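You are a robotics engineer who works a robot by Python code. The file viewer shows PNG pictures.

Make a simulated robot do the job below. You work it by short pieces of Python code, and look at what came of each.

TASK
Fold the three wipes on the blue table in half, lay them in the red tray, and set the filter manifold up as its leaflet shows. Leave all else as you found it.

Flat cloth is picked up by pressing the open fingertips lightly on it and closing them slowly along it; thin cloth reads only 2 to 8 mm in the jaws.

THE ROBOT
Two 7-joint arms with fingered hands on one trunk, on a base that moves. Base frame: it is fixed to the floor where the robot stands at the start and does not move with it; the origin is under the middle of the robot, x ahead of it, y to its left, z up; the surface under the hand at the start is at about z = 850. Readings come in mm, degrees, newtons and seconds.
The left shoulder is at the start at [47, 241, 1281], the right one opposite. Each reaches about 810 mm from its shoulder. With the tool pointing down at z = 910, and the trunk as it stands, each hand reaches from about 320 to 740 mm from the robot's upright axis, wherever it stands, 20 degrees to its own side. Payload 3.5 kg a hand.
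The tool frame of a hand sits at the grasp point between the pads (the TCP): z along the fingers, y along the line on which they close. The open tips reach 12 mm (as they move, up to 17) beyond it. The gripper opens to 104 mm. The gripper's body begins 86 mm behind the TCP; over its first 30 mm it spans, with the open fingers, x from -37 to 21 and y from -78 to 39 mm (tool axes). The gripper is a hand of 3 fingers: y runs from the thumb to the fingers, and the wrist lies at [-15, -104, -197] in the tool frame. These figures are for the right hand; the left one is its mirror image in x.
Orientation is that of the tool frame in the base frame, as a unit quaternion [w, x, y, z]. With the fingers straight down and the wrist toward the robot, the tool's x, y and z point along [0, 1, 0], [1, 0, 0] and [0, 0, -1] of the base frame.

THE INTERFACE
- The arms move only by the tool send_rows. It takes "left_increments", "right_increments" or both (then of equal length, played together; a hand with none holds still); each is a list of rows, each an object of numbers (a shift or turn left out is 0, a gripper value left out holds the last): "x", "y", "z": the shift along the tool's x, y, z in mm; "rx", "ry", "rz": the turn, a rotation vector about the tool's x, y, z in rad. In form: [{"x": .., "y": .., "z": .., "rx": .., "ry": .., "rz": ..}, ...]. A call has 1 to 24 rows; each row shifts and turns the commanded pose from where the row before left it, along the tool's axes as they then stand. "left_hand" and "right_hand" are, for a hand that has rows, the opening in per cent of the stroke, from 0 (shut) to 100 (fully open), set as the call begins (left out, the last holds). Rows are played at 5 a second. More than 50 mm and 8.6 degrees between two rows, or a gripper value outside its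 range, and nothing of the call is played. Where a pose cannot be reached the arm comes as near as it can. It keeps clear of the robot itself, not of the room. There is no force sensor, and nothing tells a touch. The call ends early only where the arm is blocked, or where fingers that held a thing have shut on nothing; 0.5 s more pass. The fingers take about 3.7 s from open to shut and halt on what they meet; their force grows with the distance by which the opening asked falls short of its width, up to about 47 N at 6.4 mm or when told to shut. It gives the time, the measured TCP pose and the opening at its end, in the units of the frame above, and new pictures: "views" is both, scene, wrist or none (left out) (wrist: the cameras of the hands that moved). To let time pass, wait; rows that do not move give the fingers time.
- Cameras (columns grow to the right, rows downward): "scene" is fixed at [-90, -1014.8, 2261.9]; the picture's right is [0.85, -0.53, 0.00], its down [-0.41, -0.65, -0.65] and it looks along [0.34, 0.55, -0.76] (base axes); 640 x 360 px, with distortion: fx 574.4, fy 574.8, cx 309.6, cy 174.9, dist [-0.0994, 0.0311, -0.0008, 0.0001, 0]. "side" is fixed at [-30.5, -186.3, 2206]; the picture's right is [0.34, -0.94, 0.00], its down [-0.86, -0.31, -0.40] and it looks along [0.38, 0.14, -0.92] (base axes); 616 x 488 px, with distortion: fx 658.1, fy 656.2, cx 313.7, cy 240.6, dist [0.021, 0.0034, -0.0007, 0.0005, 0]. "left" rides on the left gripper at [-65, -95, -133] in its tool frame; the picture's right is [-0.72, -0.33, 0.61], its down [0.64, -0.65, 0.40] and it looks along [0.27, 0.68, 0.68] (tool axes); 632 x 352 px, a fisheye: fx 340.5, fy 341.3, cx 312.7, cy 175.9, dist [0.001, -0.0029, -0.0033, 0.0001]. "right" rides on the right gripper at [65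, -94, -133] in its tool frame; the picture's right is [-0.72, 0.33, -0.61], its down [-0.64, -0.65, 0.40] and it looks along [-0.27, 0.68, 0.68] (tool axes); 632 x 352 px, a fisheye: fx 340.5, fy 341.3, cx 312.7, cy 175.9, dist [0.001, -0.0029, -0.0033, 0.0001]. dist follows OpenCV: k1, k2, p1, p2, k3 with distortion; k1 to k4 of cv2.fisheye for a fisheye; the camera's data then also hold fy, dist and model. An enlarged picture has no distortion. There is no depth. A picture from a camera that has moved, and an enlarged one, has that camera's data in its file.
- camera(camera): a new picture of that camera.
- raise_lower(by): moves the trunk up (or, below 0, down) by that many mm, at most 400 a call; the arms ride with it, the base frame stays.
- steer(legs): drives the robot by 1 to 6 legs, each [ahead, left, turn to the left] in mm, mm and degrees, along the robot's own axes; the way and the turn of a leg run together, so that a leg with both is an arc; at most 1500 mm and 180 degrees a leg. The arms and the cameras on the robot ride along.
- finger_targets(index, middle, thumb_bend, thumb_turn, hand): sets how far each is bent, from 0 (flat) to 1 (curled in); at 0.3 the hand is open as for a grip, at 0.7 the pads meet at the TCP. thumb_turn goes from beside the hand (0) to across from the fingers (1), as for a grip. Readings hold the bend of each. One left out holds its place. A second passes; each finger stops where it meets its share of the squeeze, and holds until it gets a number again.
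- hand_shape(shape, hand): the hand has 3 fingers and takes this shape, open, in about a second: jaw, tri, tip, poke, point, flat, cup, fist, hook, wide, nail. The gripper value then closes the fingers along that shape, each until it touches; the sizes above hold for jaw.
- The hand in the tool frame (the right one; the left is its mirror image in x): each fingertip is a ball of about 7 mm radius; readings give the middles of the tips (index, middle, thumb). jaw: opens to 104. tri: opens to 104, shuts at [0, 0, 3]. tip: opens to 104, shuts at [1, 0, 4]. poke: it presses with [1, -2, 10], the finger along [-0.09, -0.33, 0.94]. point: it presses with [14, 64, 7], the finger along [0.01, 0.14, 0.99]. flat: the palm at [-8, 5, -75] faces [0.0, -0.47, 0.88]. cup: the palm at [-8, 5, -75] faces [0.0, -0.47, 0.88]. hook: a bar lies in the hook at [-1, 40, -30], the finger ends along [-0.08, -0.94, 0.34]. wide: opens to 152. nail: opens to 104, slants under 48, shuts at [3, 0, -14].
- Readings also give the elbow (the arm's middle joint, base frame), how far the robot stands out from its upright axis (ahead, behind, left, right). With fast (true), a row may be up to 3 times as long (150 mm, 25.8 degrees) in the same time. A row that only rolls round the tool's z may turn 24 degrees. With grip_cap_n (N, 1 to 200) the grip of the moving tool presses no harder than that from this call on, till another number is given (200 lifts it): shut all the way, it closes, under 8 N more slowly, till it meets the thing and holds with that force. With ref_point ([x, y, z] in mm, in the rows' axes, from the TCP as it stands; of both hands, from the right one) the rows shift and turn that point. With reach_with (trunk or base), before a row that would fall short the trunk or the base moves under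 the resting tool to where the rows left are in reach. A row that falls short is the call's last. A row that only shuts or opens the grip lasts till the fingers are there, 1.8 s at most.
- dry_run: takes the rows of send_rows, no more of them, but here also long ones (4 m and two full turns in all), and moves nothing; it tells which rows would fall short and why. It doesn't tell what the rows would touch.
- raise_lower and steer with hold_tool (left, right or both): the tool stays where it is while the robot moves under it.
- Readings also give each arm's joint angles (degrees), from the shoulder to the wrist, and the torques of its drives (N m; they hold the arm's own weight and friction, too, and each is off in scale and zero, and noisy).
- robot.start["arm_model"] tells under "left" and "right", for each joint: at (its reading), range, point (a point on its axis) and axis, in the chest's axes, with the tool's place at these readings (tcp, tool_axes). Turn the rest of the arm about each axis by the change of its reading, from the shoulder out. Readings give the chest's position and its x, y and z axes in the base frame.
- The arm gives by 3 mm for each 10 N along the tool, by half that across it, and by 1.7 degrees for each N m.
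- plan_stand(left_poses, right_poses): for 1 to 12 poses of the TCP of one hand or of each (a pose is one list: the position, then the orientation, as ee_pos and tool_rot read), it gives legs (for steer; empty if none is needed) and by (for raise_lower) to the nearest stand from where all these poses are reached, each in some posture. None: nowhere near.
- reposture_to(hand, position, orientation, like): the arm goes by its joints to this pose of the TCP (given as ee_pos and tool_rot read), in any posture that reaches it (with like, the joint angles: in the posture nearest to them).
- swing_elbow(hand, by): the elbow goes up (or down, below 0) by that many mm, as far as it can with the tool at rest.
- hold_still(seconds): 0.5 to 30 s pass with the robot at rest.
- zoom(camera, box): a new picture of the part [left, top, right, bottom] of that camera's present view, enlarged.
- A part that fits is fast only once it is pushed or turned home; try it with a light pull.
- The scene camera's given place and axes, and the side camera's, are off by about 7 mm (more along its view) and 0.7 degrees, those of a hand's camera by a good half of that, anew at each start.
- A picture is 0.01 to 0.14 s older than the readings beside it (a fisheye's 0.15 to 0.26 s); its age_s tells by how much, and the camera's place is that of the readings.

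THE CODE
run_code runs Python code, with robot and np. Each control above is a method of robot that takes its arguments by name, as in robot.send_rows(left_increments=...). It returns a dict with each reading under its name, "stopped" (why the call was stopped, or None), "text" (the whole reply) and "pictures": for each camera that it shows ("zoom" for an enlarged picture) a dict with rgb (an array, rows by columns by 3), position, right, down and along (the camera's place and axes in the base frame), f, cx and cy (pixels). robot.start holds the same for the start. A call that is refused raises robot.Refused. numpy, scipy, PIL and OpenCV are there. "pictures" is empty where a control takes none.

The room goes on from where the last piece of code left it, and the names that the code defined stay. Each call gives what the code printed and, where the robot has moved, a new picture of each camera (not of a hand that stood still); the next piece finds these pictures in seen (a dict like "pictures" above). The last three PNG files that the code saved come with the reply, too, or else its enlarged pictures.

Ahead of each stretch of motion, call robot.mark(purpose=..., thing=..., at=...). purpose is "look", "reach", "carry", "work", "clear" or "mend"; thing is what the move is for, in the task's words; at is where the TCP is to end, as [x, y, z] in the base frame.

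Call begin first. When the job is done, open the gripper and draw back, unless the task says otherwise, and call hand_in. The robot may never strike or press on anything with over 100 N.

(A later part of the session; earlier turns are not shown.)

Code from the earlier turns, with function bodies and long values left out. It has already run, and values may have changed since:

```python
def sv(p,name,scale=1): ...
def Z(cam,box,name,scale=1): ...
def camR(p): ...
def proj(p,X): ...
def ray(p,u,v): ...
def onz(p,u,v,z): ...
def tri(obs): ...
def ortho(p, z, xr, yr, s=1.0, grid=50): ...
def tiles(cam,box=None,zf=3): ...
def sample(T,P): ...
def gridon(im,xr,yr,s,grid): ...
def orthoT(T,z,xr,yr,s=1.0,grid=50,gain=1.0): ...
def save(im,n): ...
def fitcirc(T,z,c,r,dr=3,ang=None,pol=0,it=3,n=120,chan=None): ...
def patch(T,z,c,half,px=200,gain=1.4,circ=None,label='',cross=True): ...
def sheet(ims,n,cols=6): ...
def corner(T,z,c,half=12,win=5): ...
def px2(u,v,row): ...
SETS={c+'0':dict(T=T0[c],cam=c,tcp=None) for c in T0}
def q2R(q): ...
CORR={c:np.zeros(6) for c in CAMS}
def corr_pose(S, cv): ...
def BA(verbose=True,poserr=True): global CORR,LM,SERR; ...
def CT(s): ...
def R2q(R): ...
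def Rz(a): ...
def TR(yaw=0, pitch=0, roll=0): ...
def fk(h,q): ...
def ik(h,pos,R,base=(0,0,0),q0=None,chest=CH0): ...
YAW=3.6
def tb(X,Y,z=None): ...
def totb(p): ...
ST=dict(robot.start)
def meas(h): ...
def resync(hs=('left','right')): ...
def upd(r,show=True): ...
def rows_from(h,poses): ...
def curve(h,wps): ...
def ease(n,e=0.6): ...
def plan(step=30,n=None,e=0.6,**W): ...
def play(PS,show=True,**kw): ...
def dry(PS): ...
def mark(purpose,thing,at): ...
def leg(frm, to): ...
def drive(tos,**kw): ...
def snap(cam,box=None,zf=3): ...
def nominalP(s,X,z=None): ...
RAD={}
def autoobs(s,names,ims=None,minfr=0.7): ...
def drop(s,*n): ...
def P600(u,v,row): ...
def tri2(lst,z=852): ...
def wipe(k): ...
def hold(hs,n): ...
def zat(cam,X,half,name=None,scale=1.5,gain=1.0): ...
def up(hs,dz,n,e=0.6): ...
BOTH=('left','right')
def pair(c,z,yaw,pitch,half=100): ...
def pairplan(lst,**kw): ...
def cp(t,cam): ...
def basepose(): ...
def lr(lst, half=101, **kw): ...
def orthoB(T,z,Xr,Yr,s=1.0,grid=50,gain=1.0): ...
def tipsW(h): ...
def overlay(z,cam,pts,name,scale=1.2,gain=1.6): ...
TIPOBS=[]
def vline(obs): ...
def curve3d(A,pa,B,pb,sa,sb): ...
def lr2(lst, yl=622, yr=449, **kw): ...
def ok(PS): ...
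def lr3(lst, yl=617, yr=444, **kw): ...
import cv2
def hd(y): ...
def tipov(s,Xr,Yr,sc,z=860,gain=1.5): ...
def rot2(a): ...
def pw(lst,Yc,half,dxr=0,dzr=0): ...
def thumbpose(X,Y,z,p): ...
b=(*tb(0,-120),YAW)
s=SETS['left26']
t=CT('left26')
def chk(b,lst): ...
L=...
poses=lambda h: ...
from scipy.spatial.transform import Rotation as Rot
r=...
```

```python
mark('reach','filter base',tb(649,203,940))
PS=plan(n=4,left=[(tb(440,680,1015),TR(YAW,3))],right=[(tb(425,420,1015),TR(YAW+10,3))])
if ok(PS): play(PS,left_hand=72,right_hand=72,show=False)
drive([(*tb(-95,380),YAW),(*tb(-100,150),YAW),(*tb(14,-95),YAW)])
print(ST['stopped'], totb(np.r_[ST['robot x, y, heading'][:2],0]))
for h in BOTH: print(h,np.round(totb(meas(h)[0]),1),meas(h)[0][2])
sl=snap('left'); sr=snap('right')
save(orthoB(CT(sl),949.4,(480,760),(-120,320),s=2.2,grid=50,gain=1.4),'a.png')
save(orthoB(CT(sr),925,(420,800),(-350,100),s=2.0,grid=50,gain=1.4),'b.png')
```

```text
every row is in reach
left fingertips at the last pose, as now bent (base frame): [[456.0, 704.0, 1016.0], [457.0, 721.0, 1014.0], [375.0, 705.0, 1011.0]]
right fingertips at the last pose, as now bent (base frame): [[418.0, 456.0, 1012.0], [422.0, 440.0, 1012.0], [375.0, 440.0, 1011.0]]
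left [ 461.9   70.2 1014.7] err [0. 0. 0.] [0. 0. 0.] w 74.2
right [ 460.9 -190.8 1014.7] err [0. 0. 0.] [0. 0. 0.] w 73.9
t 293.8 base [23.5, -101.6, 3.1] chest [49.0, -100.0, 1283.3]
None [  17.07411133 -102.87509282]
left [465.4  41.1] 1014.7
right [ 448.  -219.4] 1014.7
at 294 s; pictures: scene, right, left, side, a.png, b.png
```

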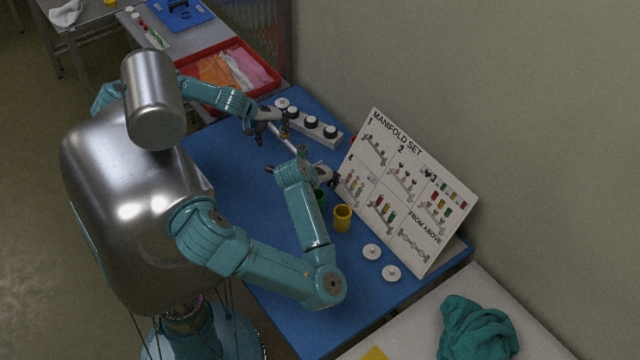

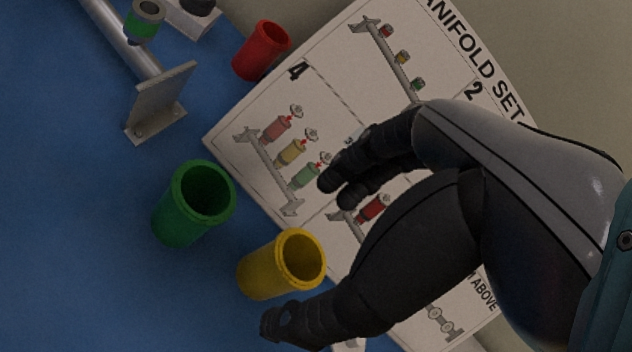

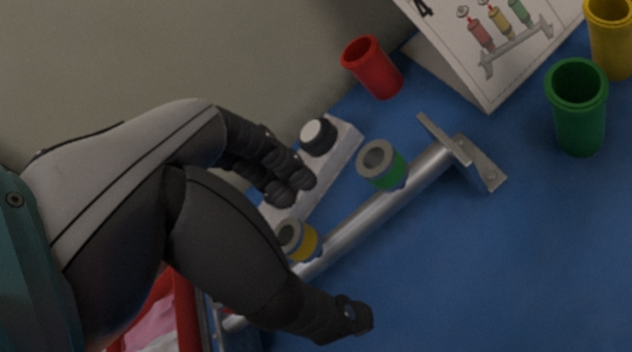

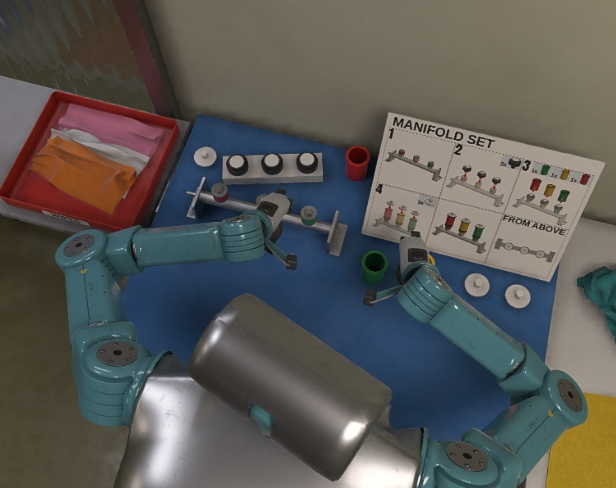

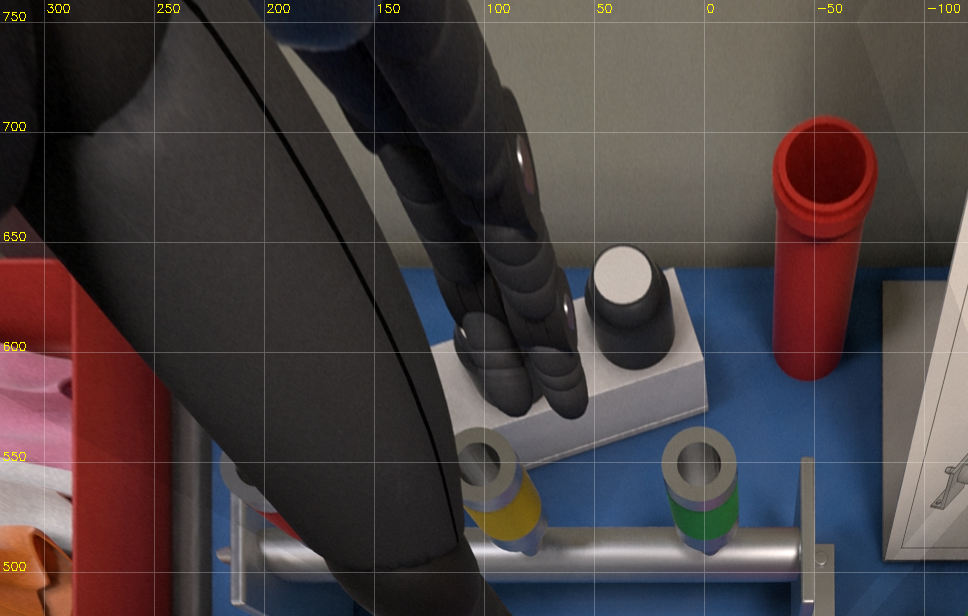

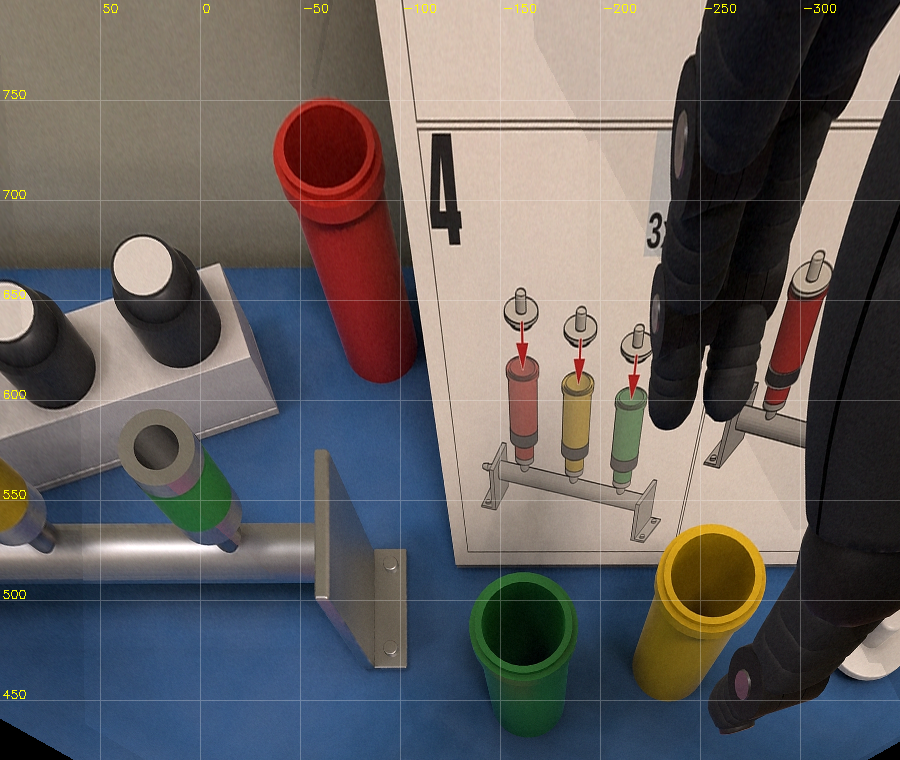

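```python
from scipy.ndimage import map_coordinates, gaussian_filter
from scipy.optimize import least_squares
def zshot(cam,X,half):
    z=zat(cam,np.asarray(X,float),half,None) if False else zat(cam,np.asarray(X,float),half,'_t.png',1.0,1.0)
    return z
def PJ(c,X):
    X=np.atleast_2d(X)-c['position']; w=X@c['along']
    return np.c_[c['cx']+c['f']*(X@c['right'])/w, c['cy']+c['f']*(X@c['down'])/w]
def RY(c,uv):
    uv=np.atleast_2d(uv); d=c['along']+np.outer((uv[:,0]-c['cx'])/c['f'],c['right'])+np.outer((uv[:,1]-c['cy'])/c['f'],c['down'])
    return d/np.linalg.norm(d,axis=1)[:,None]
def ONP(c,uv,P,n=(0,0,1.)):
    d=RY(c,uv); n=np.asarray(n,float); t=((np.asarray(P)-c['position'])@n)/(d@n)
    return c['position']+d*t[:,None]
def basis(n):
    n=np.asarray(n,float); n=n/np.linalg.norm(n); a=np.array([1.,0,0]); a=a-n*(a@n); a/=np.linalg.norm(a); return a,np.cross(n,a),n
def circpts(C,r,n=(0,0,1.),ang=None,N=120):
    a,b,n=basis(n); t=np.radians(np.linspace(0,360,N,endpoint=False) if ang is None else np.linspace(ang[0],ang[1],N))
    return np.asarray(C)+r*(np.outer(np.cos(t),a)+np.outer(np.sin(t),b))
def gray(c,chan=None):
    im=c['rgb'].astype(float)
    g=im.mean(2) if chan is None else im@np.asarray(chan,float)
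    return gaussian_filter(g,0.8)
def edges(c,C,r,dr=2.0,pol=0,n=(0,0,1.),ang=None,N=120,chan=None,minG=0.25):
    """edge pixels near a 3D circle; pol=+1: brighter outside, -1: darker outside"""
    g=gray(c,chan); s=np.arange(-dr,dr+1e-6,0.04); P0=circpts(C,1.0,n,ang,N)-np.asarray(C)
    out=[];G=[]
    for u in P0:
        uv=PJ(c,np.asarray(C)+np.outer(r+s,u))
        if uv.min()<1 or uv[:,0].max()>g.shape[1]-2 or uv[:,1].max()>g.shape[0]-2: continue
        v=map_coordinates(g,[uv[:,1],uv[:,0]],order=1); d=np.gradient(gaussian_filter(v,2.0))/0.04
        d=np.abs(d) if pol==0 else d*pol
        k=int(np.argmax(d))
        if k<3 or k>len(s)-4: continue
        lo=k
        while lo>0 and d[lo]>0.6*d[k]: lo-=1
        hi=k
        while hi<len(s)-1 and d[hi]>0.6*d[k]: hi+=1
        w=np.clip(d[lo:hi+1]-0.6*d[k],0,None); so=(w*s[lo:hi+1]).sum()/w.sum()
        out.append(PJ(c,np.asarray(C)+(r+so)*u)[0]); G.append(d[k])
    out=np.array(out);G=np.array(G)
    if len(G)==0: return out
    return out[G>minG*np.percentile(G,75)]
def cfit(P,r=None,c0=None,thr=0.15):
    P=P[:,:2]; rng=np.random.default_rng(0); best=None
    for _ in range(300):
        i=rng.choice(len(P),3,replace=False); A=np.c_[2*P[i],np.ones(3)]
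        try: x=np.linalg.solve(A,(P[i]**2).sum(1))
        except: continue
        rr=np.sqrt(x[2]+x[0]**2+x[1]**2)
        if r is not None and abs(rr-r)>1.2: continue
        m=np.abs(np.hypot(*(P-x[:2]).T)-rr)<thr*1.5
        if best is None or m.sum()>best[0].sum(): best=(m,x[:2],rr)
    m,c,rr=best
    for _ in range(3):
        f=lambda x:np.hypot(*(P[m]-x[:2]).T)-x[2]
        x=least_squares(f,[*c,rr]).x; c=x[:2]; rr=x[2]; e=np.hypot(*(P-c).T)-rr; m=np.abs(e)<thr*2
    return c,rr,np.sqrt(np.mean(e[m]**2)),m
def circ(c,C,r,dr=3.0,pol=0,ang=None,chan=None,N=120,thr=0.15):
    C=np.array(C,float); r0=r
    for k,d in enumerate((dr,min(dr,1.5),0.8)):
        uv=edges(c,C,r,d,pol,ang=ang,N=N,chan=chan)
        cc,r,rms,m=cfit(ONP(c,uv,C),r0,thr=thr); C[:2]=cc
    return dict(C=C,r=r,rms=rms,frac=m.sum()/N,uv=uv[m])
def show(c,circles,name,scale=1.3,gain=1.5,pts=None):
    im=np.clip(c['rgb'].astype(float)*gain,0,255).astype(np.uint8); im=cv2.resize(im,None,fx=scale,fy=scale,interpolation=cv2.INTER_CUBIC)
    for k,cr in enumerate(circles):
        for u,v in PJ(c,circpts(cr[0],cr[1],cr[2] if len(cr)>2 else (0,0,1.),N=72)):
            cv2.circle(im,(int(round((u+.5)*scale-.5)),int(round((v+.5)*scale-.5))),1,[(0,255,0),(255,0,255),(0,255,255),(255,255,0)][k%4],-1)
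    if pts is not None:
        for u,v in pts: cv2.circle(im,(int(round((u+.5)*scale-.5)),int(round((v+.5)*scale-.5))),1,(255,0,0),-1)
    if name: save(im,name)
    return im
def shot(cam,X,half):
    z=zat(cam,np.asarray(X,float),half,'_t.png',1.0,1.0); c=dict(cp(z,cam)); c['raw']=z; c['cam']=cam
    for k in ('position','right','down','along'): c[k]=np.array(c[k],float)
    if cam in BOTH: c['tool']=meas(cam)
    return c
def T3(p): return np.round(np.r_[totb(p),p[2]],2)
ims=[]
c=shot('left',tb(549,2,935),42); f=circ(c,tb(549,2.5,949.4),17.07); print('pg L',T3(f['C']),round(f['r'],2),round(f['rms'],2),f['frac'],c['f'])
g=circ(c,f['C'],10,1.5); print('  hole',T3(g['C']),round(g['r'],2),round(g['rms'],2),g['frac'])
ims.append(show(c,[(f['C'],f['r']),(g['C'],g['r'])],None,1.1))
c=shot('left',tb(700,51,890),45); f=circ(c,tb(700,51,903),16.2,pol=-1); print('d3 L',T3(f['C']),round(f['r'],2),round(f['rms'],2),f['frac'],c['f'])
ims.append(show(c,[(f['C'],f['r'])],None,1.1,2.2)); cD3=c; fD3=f
save(np.hstack(ims),'a.png'); ims=[]
c=shot('right',tb(549,2,935),42); f=circ(c,tb(549,2.5,949.4),17.07); print('pg R',T3(f['C']),round(f['r'],2),round(f['rms'],2),f['frac'],c['f'])
ims.append(show(c,[(f['C'],f['r'])],None,1.1))
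c=shot('right',tb(487,-161,890),55); cCG=c
ims.append(show(c,[],None,1.1,2.0))
save(np.hstack(ims),'b.png')
```

```text
pg L [549.18   2.44 949.4 ] 17.02 0.04 1.0 1959.3
  hole [549.17   2.44 949.4 ] 10.03 0.03 0.85
d3 L [700.53  51.65 903.  ] 16.12 0.05 1.0 2357.6
pg R [5.4963e+02 2.0000e-01 9.4940e+02] 17.01 0.07 0.8916666666666667 1602.1
at 294 s; pictures: a.png, _t.png, b.png
```

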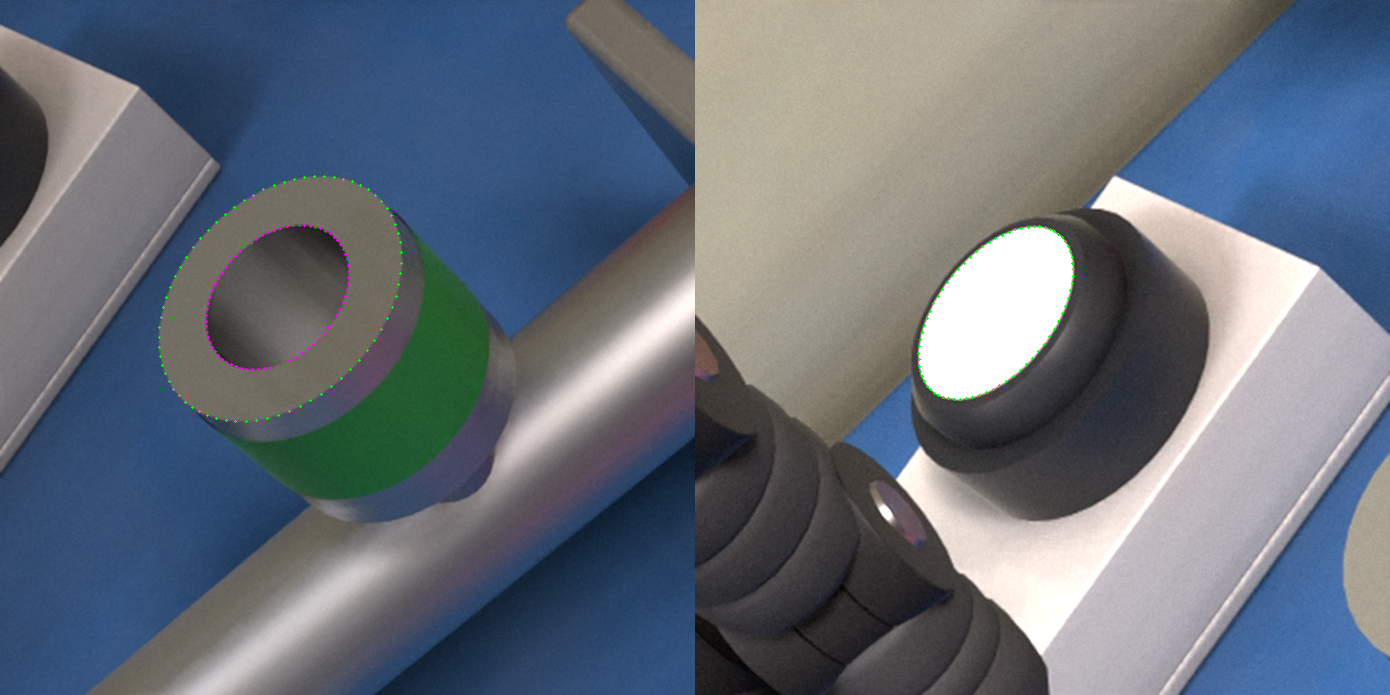

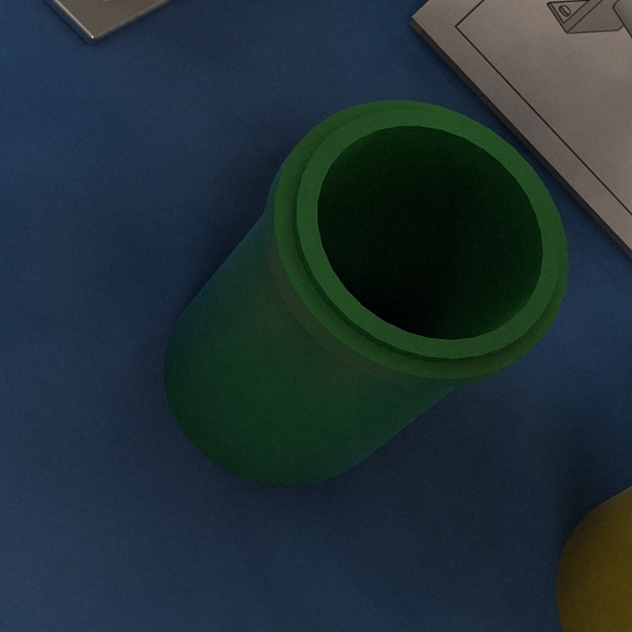

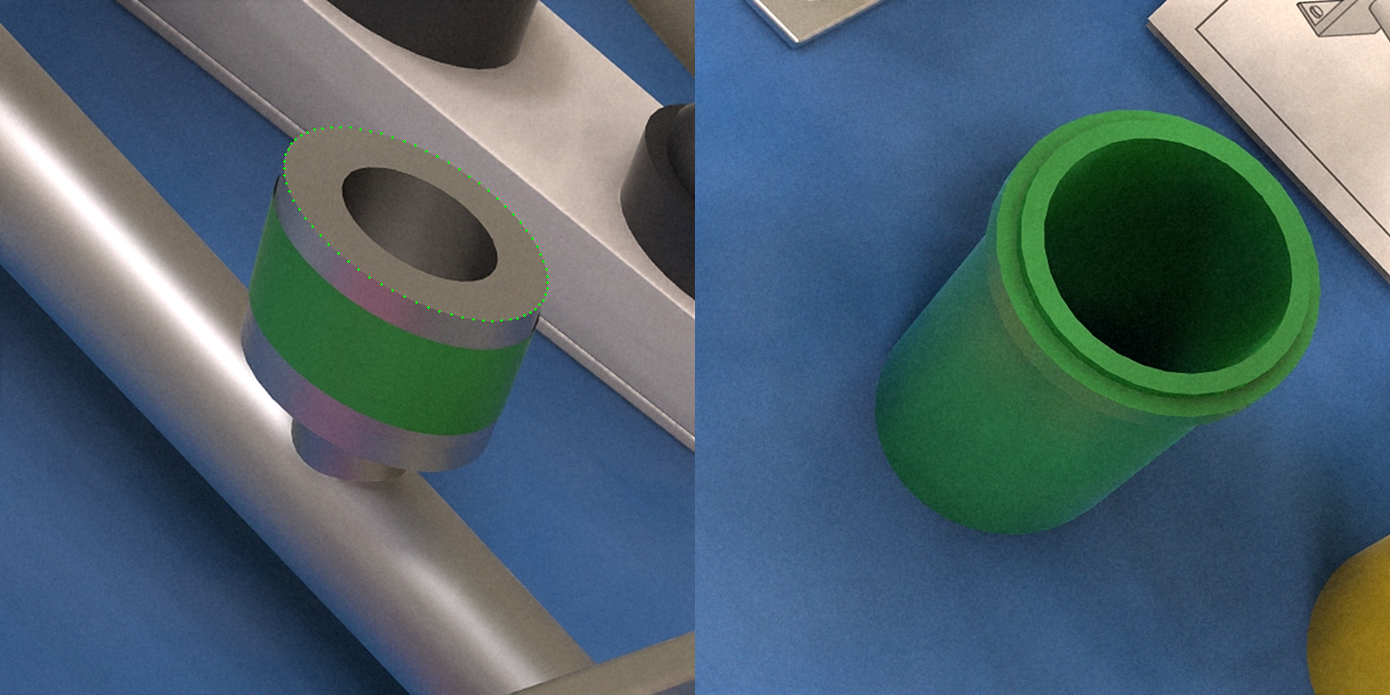

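```python
np.set_printoptions(suppress=True,linewidth=160)
def profile(c,C,rr,zr,half=95,chan=None,top=10,N=90):
    g=gray(c,chan); gy,gx=np.gradient(gaussian_filter(g,1.0)); d=c['position']-np.asarray(C); a0=np.degrees(np.arctan2(d[1],d[0]))
    rs=np.arange(*rr,0.1); zs=np.arange(*zr,0.1); M=np.zeros((len(zs),len(rs)))
    t=np.radians(np.linspace(a0-half,a0+half,N)); U=np.c_[np.cos(t),np.sin(t),0*t]
    for i,z in enumerate(zs):
        P=np.array([C[0],C[1],z])+rs[:,None,None]*U[None]
        uv=PJ(c,P.reshape(-1,3)).reshape(len(rs),N,2); tg=np.gradient(uv,axis=1); tg/=np.linalg.norm(tg,axis=2)[...,None]
        GX=map_coordinates(gx,[uv[...,1],uv[...,0]],order=1); GY=map_coordinates(gy,[uv[...,1],uv[...,0]],order=1)
        v=np.abs(GX*tg[...,1]-GY*tg[...,0]); M[i]=np.sqrt(v).mean(1)**2
    from scipy.ndimage import maximum_filter
    pk=(M==maximum_filter(M,size=15)); idx=np.argwhere(pk); idx=sorted(idx,key=lambda k:-M[tuple(k)])[:top]
    return [(round(float(rs[j]),1),round(float(zs[i]),1),round(float(M[i,j]),2)) for i,j in idx]
pr_=profile(cD3,fD3['C'],(15,27),(872,905)); print(pr_)
C=fD3['C']; show(cD3,[((C[0],C[1],z),r) for r,z,_ in pr_[:5]],'a.png',1.4,2.5)
f=circ(cCG,tb(487,-161,925),20,3,pol=1); print('cup inner',T3(f['C']),f['r'],f['rms'],f['frac'])
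pr2=profile(cCG,f['C'],(18,29),(905,928),half=110); print(pr2)
pr3=profile(cCG,f['C'],(20,27),(845,856),half=70,chan=(0,1,-1)); print(pr3)
C=f['C']; show(cCG,[((C[0],C[1],z),r) for r,z,_ in pr2[:4]+pr3[:1]],'b.png',1.4,2.5)
```

```text
[(16.1, 903.0, 22.79), (24.9, 878.6, 10.68), (25.1, 894.9, 2.68), (22.8, 872.0, 1.88), (24.6, 897.7, 1.45), (26.8, 875.2, 1.38), (20.7, 894.8, 0.98), (25.0, 885.8, 0.98), (25.0, 883.6, 0.9), (20.8, 897.5, 0.8)]
cup inner [ 488.34 -161.54  925.  ] 21.006282042581574 0.04040789872252624 1.0
[(21.0, 925.0, 8.92), (24.5, 925.0, 4.75), (22.0, 920.4, 1.76), (21.1, 918.8, 1.75), (27.5, 923.0, 1.41), (27.6, 918.1, 1.26), (18.0, 911.4, 1.18), (21.5, 912.1, 1.0), (22.6, 914.2, 1.0), (20.5, 910.2, 0.99)]
[(24.5, 849.3, 4.77), (22.7, 855.9, 0.27), (21.2, 850.1, 0.27), (21.4, 855.7, 0.26), (20.3, 847.4, 0.26), (21.7, 853.9, 0.26), (21.5, 852.2, 0.26), (26.2, 847.6, 0.17), (26.6, 848.5, 0.17), (26.9, 845.8, 0.16)]
at 294 s; pictures: a.png, b.png
```

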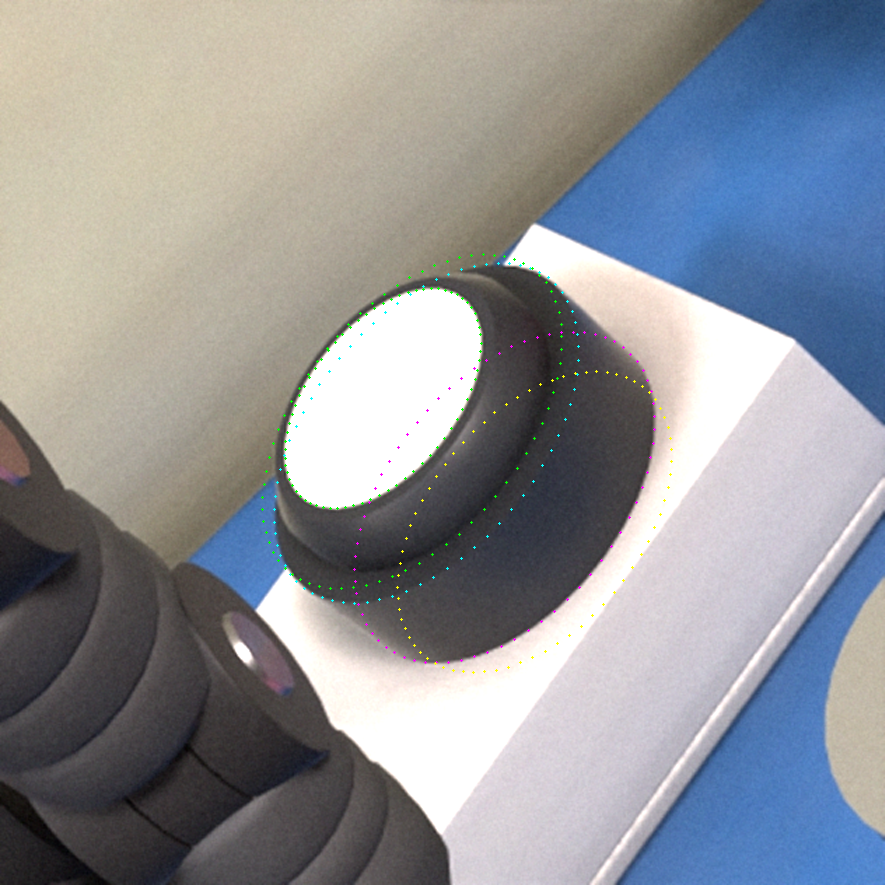

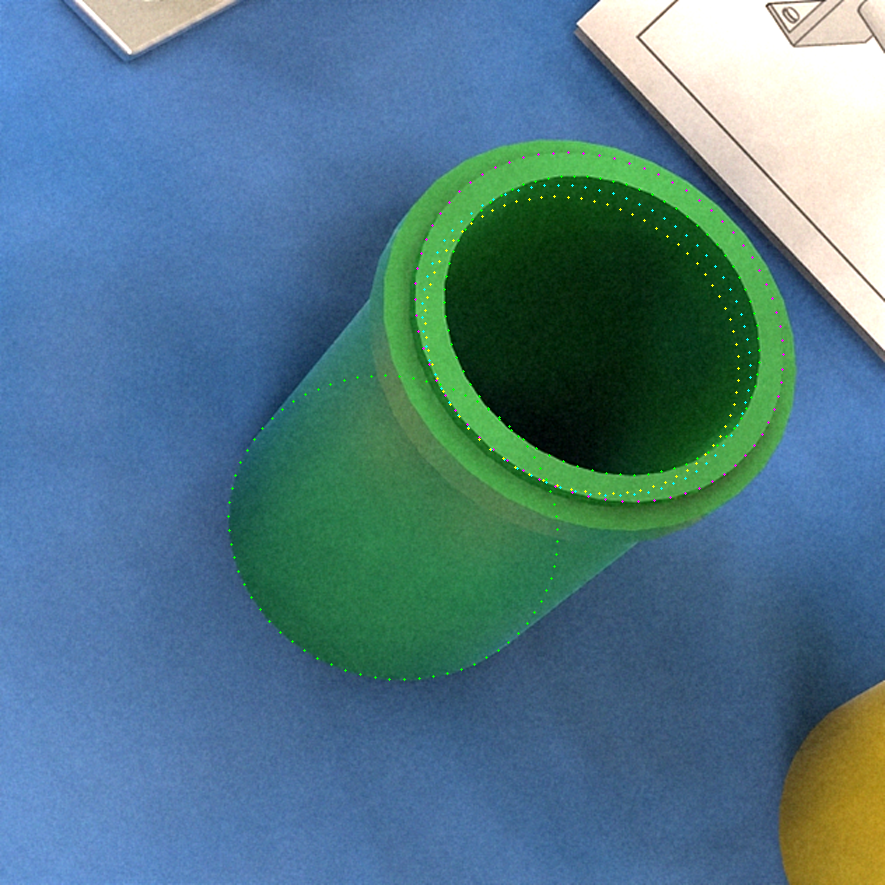

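```python
def fit5(c,uv,C0,r,n0=(0,0,1.),free_n=True):
    n0=np.asarray(n0,float)
    def un(x): 
        n=n0+np.r_[x[3:5],0] if free_n else n0; return x[:3],n/np.linalg.norm(n)
    def f(x):
        C,n=un(x); return np.linalg.norm(ONP(c,uv,C,n)-C,axis=1)-r
    s=least_squares(f,np.r_[C0,0,0] if free_n else np.array(C0,float),loss='soft_l1',f_scale=0.08); C,n=un(s.x)
    return C,n,np.sqrt(np.mean(s.fun**2))
def tilt(n): 
    t=totb(np.r_[n[:2],0]); return np.round(np.degrees(t),2)
def go(h,wps,n=None,show=True,e=0.6,**kw):
    PS=plan(n=n,e=e,**{h:wps})
    if ok(PS): return play(PS,show=show,**kw)
    raise RuntimeError('not ok')
RB=TR(YAW+4,1.2)
mark('reach','filter base',tb(650,203,891.5))
go('left',[(tb(540,165,1015),RB),(tb(635,200,985),RB),(tb(650,203,935),RB)],n=11)
c=shot('left',tb(650,204,895),45); f=circ(c,tb(650,204,903),16.1,pol=-1); print('d1',T3(f['C']),round(f['r'],3),round(f['rms'],3),f['frac'])
C,n,e=fit5(c,f['uv'],f['C'],16.1); print(T3(C),tilt(n),e)
show(c,[(f['C'],f['r'])],'a.png',1.2,1.6); D1=f['C']
```

```text
every row is in reach
left fingertips at the last pose, as now bent (base frame): [[681.0, 244.0, 932.0], [680.0, 261.0, 932.0], [592.0, 238.0, 931.0]]
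left [636.8 243.4 934.5] err [ 0.8 -0.  -0.5] [ 0.1  0.2 -0.3] w 74.2
right [ 461.  -190.8 1014.9] err [0.1 0.  0.2] [0. 0. 0.] w 73.9
t 296.3 base [23.7, -102.0, 3.1] chest [49.0, -100.0, 1283.8]
d1 [648.37 204.07 903.  ] 15.799 0.029 1.0
[650.23 205.57 899.65] [-0.14 -0.22] 0.022473369074416667
at 296 s; pictures: scene, left, side, _t.png, a.png
```

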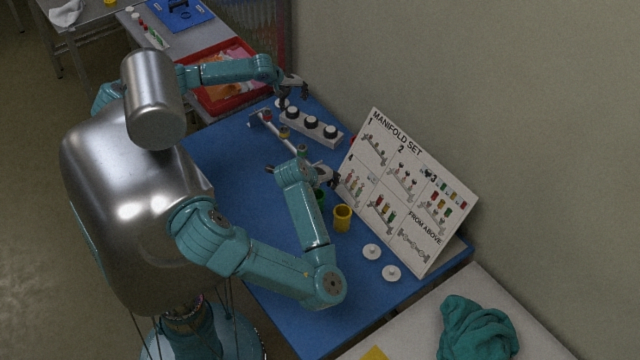

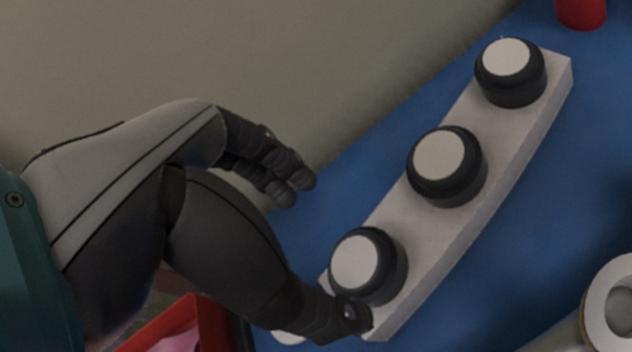

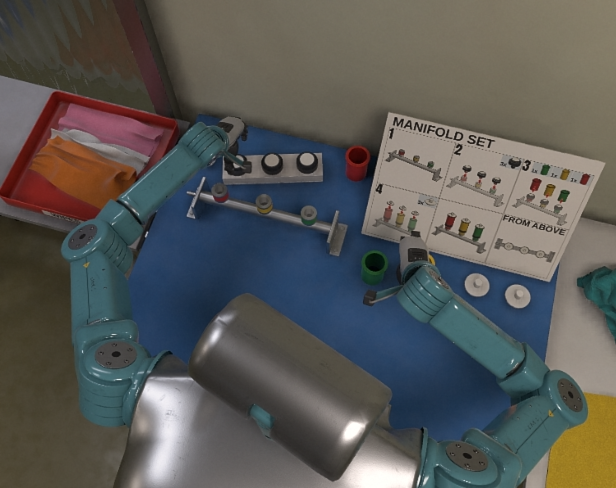

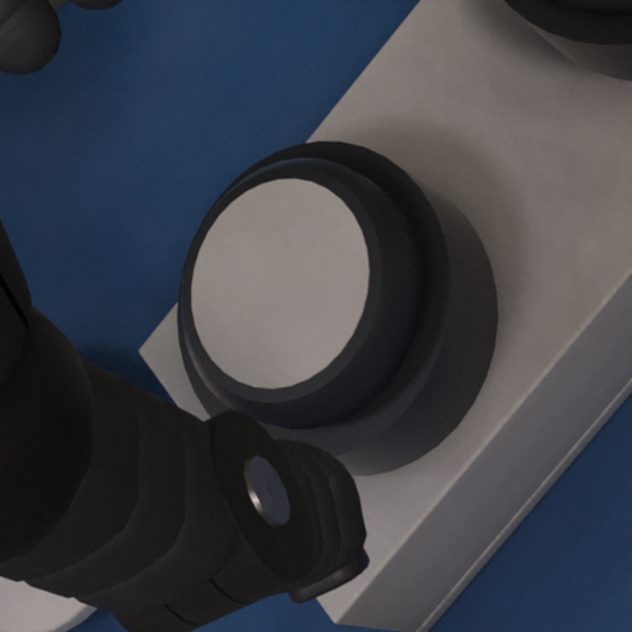

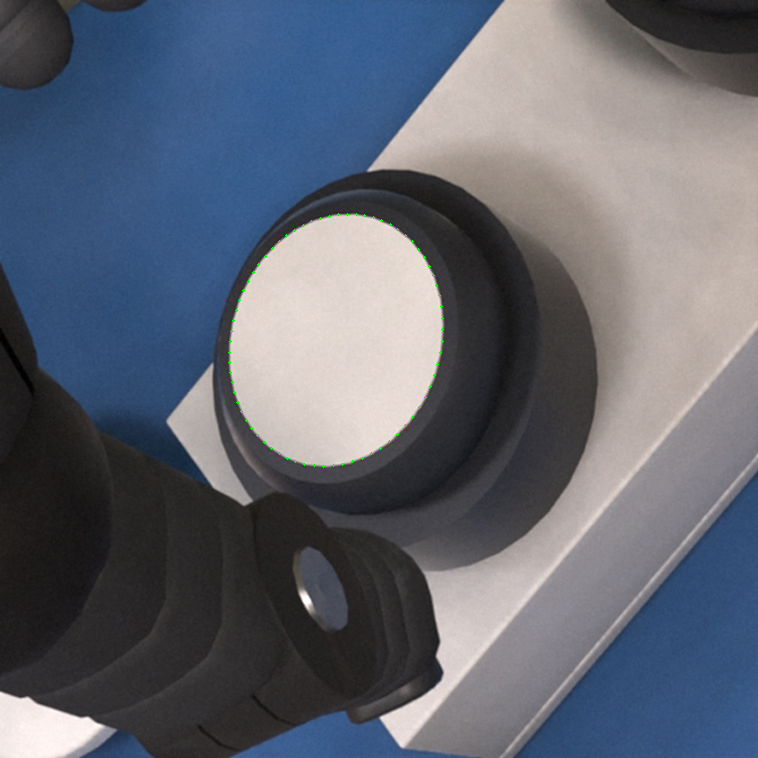

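```python
c1=c; f1=f
res={}
for nm,g in (('d2',tb(675,128,903)),('d3',tb(700,51,903))):
    cc=shot('left',g-[0,0,8],45); ff=circ(cc,g,16.0,pol=-1); res[nm]=(cc,ff); print(nm,T3(ff['C']),round(ff['r'],3),round(ff['rms'],3),ff['frac'])
def tri_c(lst):
    A=np.zeros((3,3));b=np.zeros(3)
    for c_,C_ in lst:
        d=C_-c_['position']; d/=np.linalg.norm(d); M=np.eye(3)-np.outer(d,d); A+=M;b+=M@c_['position']
    X=np.linalg.solve(A,b)
    return X,[round(float(np.linalg.norm(np.cross(X-c_['position'],(C_-c_['position'])/np.linalg.norm(C_-c_['position'])))),2) for c_,C_ in lst]
X,e=tri_c([(cD3,fD3['C']),(res['d3'][0],res['d3'][1]['C'])]); print('d3 tri',T3(X),e)
print(profile(c1,f1['C'],(15,27),(872,905),half=100))
cr=shot('right',tb(700,51,895),45); fr=circ(cr,tb(700,50,903),16.0,pol=-1); print('d3 R',T3(fr['C']),round(fr['r'],3),round(fr['rms'],3),fr['frac'])
cs=shot('side',tb(700,51,895),45); fs=circ(cs,tb(700,50,903),16.0,pol=-1,thr=0.25); print('d3 S',T3(fs['C']),round(fs['r'],3),round(fs['rms'],3),fs['frac'])
cy=shot('left',tb(549,103,949),30)
try:
    fy=circ(cy,tb(549,103,949.4),17.0); print('py',T3(fy['C']),round(fy['r'],3),round(fy['rms'],3),fy['frac']); show(cy,[(fy['C'],fy['r'])],'b.png',1.0,1.4)
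except Exception as ex: print(ex)
print(c1['position'],c1['raw']['position'],c1['f'],c1['cx'],c1['cy'], meas('left')[0])
save(np.hstack([show(res['d3'][0],[(res['d3'][1]['C'],res['d3'][1]['r'])],None,1.0),show(cr,[(fr['C'],fr['r'])],None,1.0)]),'a.png')
```

```text
d2 [672.97 129.3  903.  ] 15.798 0.031 1.0
d3 [697.61  54.66 903.  ] 15.807 0.036 1.0
d3 tri [701.13  52.59 900.93] [1.48, 1.48]
[(15.8, 903.0, 22.98), (24.4, 878.7, 6.27), (24.5, 894.7, 2.71), (15.9, 899.4, 2.4), (17.7, 902.6, 2.32), (20.3, 895.1, 1.59), (20.4, 897.3, 1.45), (20.4, 896.4, 1.44), (23.4, 903.7, 1.11), (22.6, 901.7, 1.11)]
d3 R [700.77  50.92 903.  ] 16.097 0.041 1.0
d3 S [699.9   50.13 903.  ] 16.08 0.031 1.0
py [549.11 104.92 949.4 ] 16.528 0.025 0.5416666666666666
[ 548.78617951  165.62985947 1065.78103679] [ 549.7  166.4 1065.2] 1271.0 119.4 -49.0 [636.8 243.4 934.5]
at 296 s; pictures: _t.png, b.png, a.png
```

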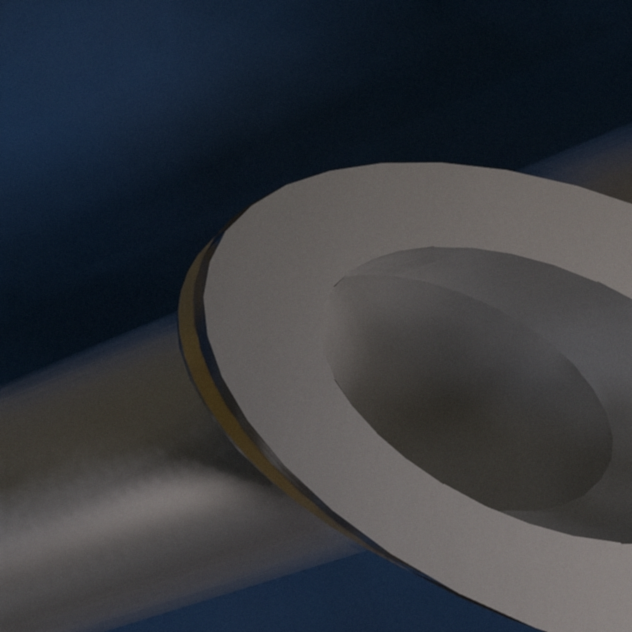

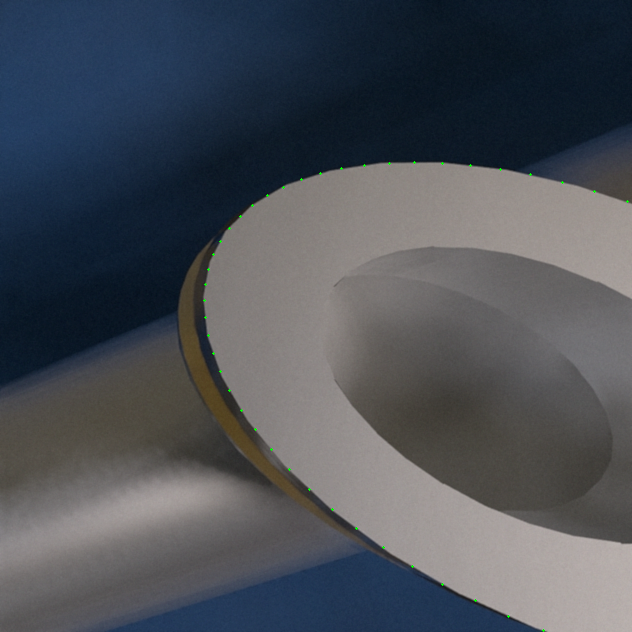

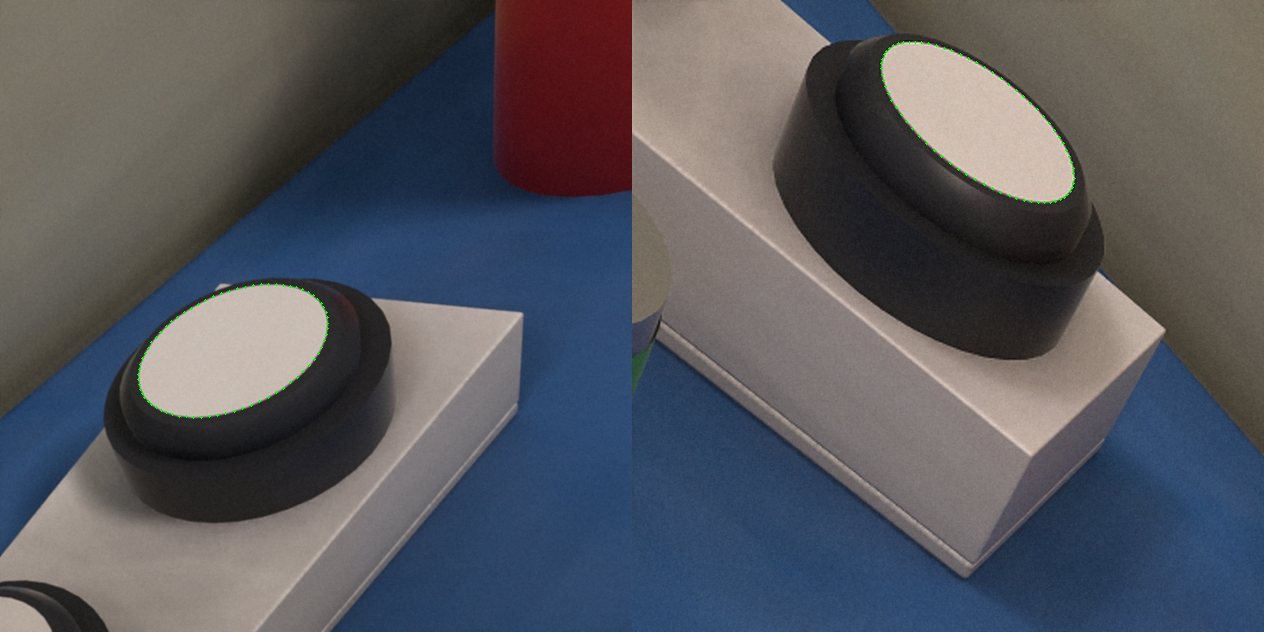

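```python
def settle(t=0.5):
    r=robot.hold_still(seconds=t); ST.update({k:v for k,v in r.items() if k!='pictures'}); return r
settle()
print(meas('left')[0])
c=shot('left',tb(650,204,895),45); f=circ(c,tb(650,204,903),16.1,pol=-1); print('d1',T3(f['C']),round(f['r'],3),round(f['rms'],3),f['frac'],c['raw']['age_s'])
C,n,e=fit5(c,f['uv'],f['C'],16.1); print(T3(C),tilt(n),e); D1=f['C']
DD={'d1':D1}
for nm,g in (('d2',tb(675,128,903)),('d3',tb(700,51,903))):
    cc=shot('left',g-[0,0,8],45); ff=circ(cc,g,16.0,pol=-1); DD[nm]=ff['C']; print(nm,T3(ff['C']),round(ff['r'],3),round(ff['rms'],3),ff['frac'])
cy=shot('left',tb(549,103,949),30); fy=circ(cy,tb(549,103,949.4),17.0); print('py',T3(fy['C']),round(fy['r'],3),round(fy['rms'],3),fy['frac'])
print(profile(c,f['C'],(15,27),(872,905),half=100))
```

```text
[636.5 243.  934.8]
d1 [649.44 205.32 903.  ] 16.161 0.024 1.0 0.203
[649.14 205.07 903.52] [-0.01 -0.13] 0.022051068498856935
d2 [674.69 128.73 903.  ] 16.166 0.025 1.0
d3 [700.   52.2 903. ] 16.179 0.031 1.0
py [547.71 103.57 949.4 ] 17.138 0.026 0.5166666666666667
[(16.1, 902.9, 21.28), (25.0, 878.1, 5.63), (25.1, 894.5, 2.89), (22.2, 872.0, 2.68), (16.3, 899.4, 2.2), (18.1, 902.6, 2.14), (20.7, 894.7, 1.3), (20.8, 896.0, 1.21), (23.3, 902.1, 1.07), (20.4, 892.4, 0.98)]
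at 297 s; pictures: scene, side, _t.png
```

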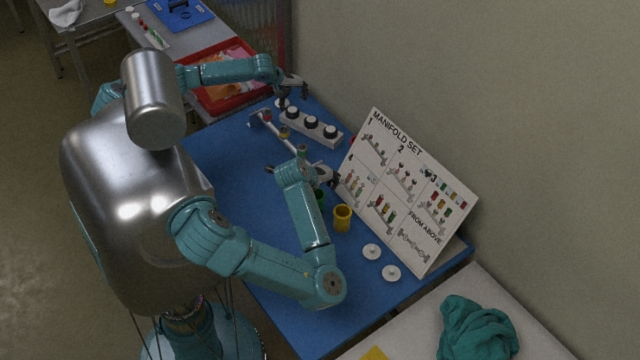

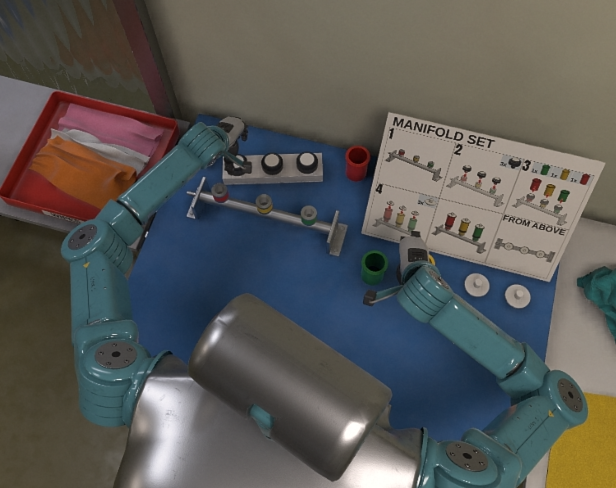

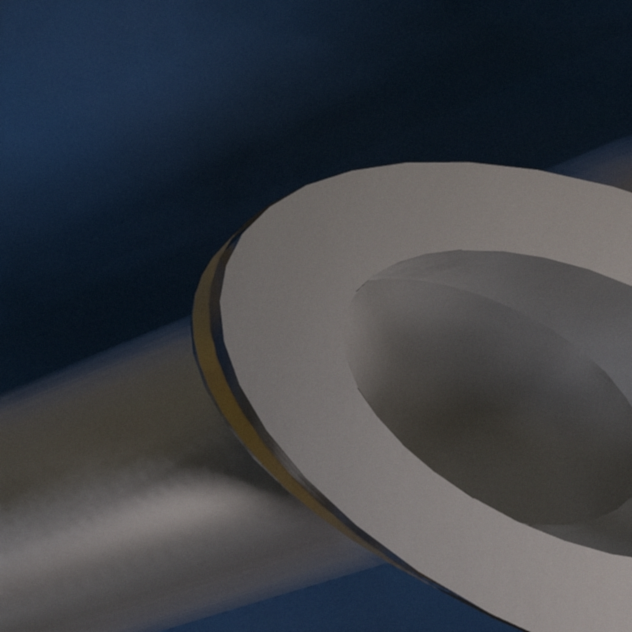

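```python
def gos(h,wps,n=None,show=True,e=0.6,nh=2,**kw):
    PS=plan(n=n,e=e,**{h:wps}); PS[h]=list(PS[h])+[PS[h][-1]]*nh
    r=robot.dry_run(**{h+'_increments':[{}]}) if False else None
    if ok(PS): return play(PS,show=show,**kw)
    raise RuntimeError('not ok')
RD=16.1
def intool(c,X,vec=False):
    p,R=c['tool']; return R.T@(X if vec else X-p)
def disc_pose(h,guess,name=None,r=RD,half=40,pol=-1,n0=(0,0,1.),dr=3.0):
    c=shot(h,np.asarray(guess)-[0,0,6],half); C=np.array(guess,float); n=np.array(n0,float)
    f=circ(c,C,r,dr=dr,pol=pol,thr=0.2); uv=f['uv']; C=f['C']
    for _ in range(2):
        C,n,e=fit5(c,uv,C,r,n); uv=edges(c,C,r,0.8,pol,n=n)
        d=np.linalg.norm(ONP(c,uv,C,n)-C,axis=1)-r; uv=uv[np.abs(d)<0.2]
    C,n,e=fit5(c,uv,C,r,n)
    if name: show(c,[(C,r,n)],name,1.2,1.6)
    print('  circle',T3(C),'tilt',tilt(n),'rms',round(e,3),'n',len(uv),'| in tool',np.round(intool(c,C),2),np.round(np.degrees(intool(c,n,True)[:2]),2))
    return c,C,n
pg_=np.r_[D1[:2],891.3]-1.2*RB[:,0]
gos('left',[(pg_,RB)],n=5)
c,C,n=disc_pose('left',D1)
play(hold(['left'],7),left_hand=0,grip_cap_n=35)
print(ST['left_fingertips'],ST['left_bend'])
c,C,n=disc_pose('left',D1,'a.png')
```

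```text
every row is in reach
left fingertips at the last pose, as now bent (base frame): [[680.0, 245.0, 888.0], [679.0, 262.0, 888.0], [591.0, 239.0, 887.0]]
left [635.9 244.3 891.1] err [ 0.5 -0.2 -0.2] [-0.   0.1 -0.3] w 74.2
right [ 461.  -190.8 1014.9] err [0.1 0.  0.2] [0. 0. 0.] w 73.9
t 298.7 base [23.7, -102.0, 3.1] chest [48.9, -100.0, 1283.8]
  circle [649.3  205.01 903.87] tilt [ 0.04 -0.16] rms 0.025 n 100 | in tool [  1.17  -0.38 -12.78] [-0.15  1.09]
left [635.7 245.  891.6] err [0.3 0.5 0.3] [-0.   0.1  0.3] w 34.3
right [ 460.9 -190.7 1015. ] err [0.  0.1 0.3] [ 0.  -0.2 -0. ] w 73.9
t 302.1 base [23.7, -102.0, 3.1] chest [48.9, -99.9, 1283.8]
[[-5.3, 27.8, 4.5], [11.6, 23.8, 3.1], [-1.0, -32.2, 1.9]] [0.53, 0.57, 0.55, 1.0]
  circle [649.45 205.52 904.1 ] tilt [-0.73 -0.43] rms 0.029 n 96 | in tool [  0.95  -0.08 -12.5 ] [-0.37  0.3 ]
at 302 s; pictures: scene, left, side, _t.png, a.png
```

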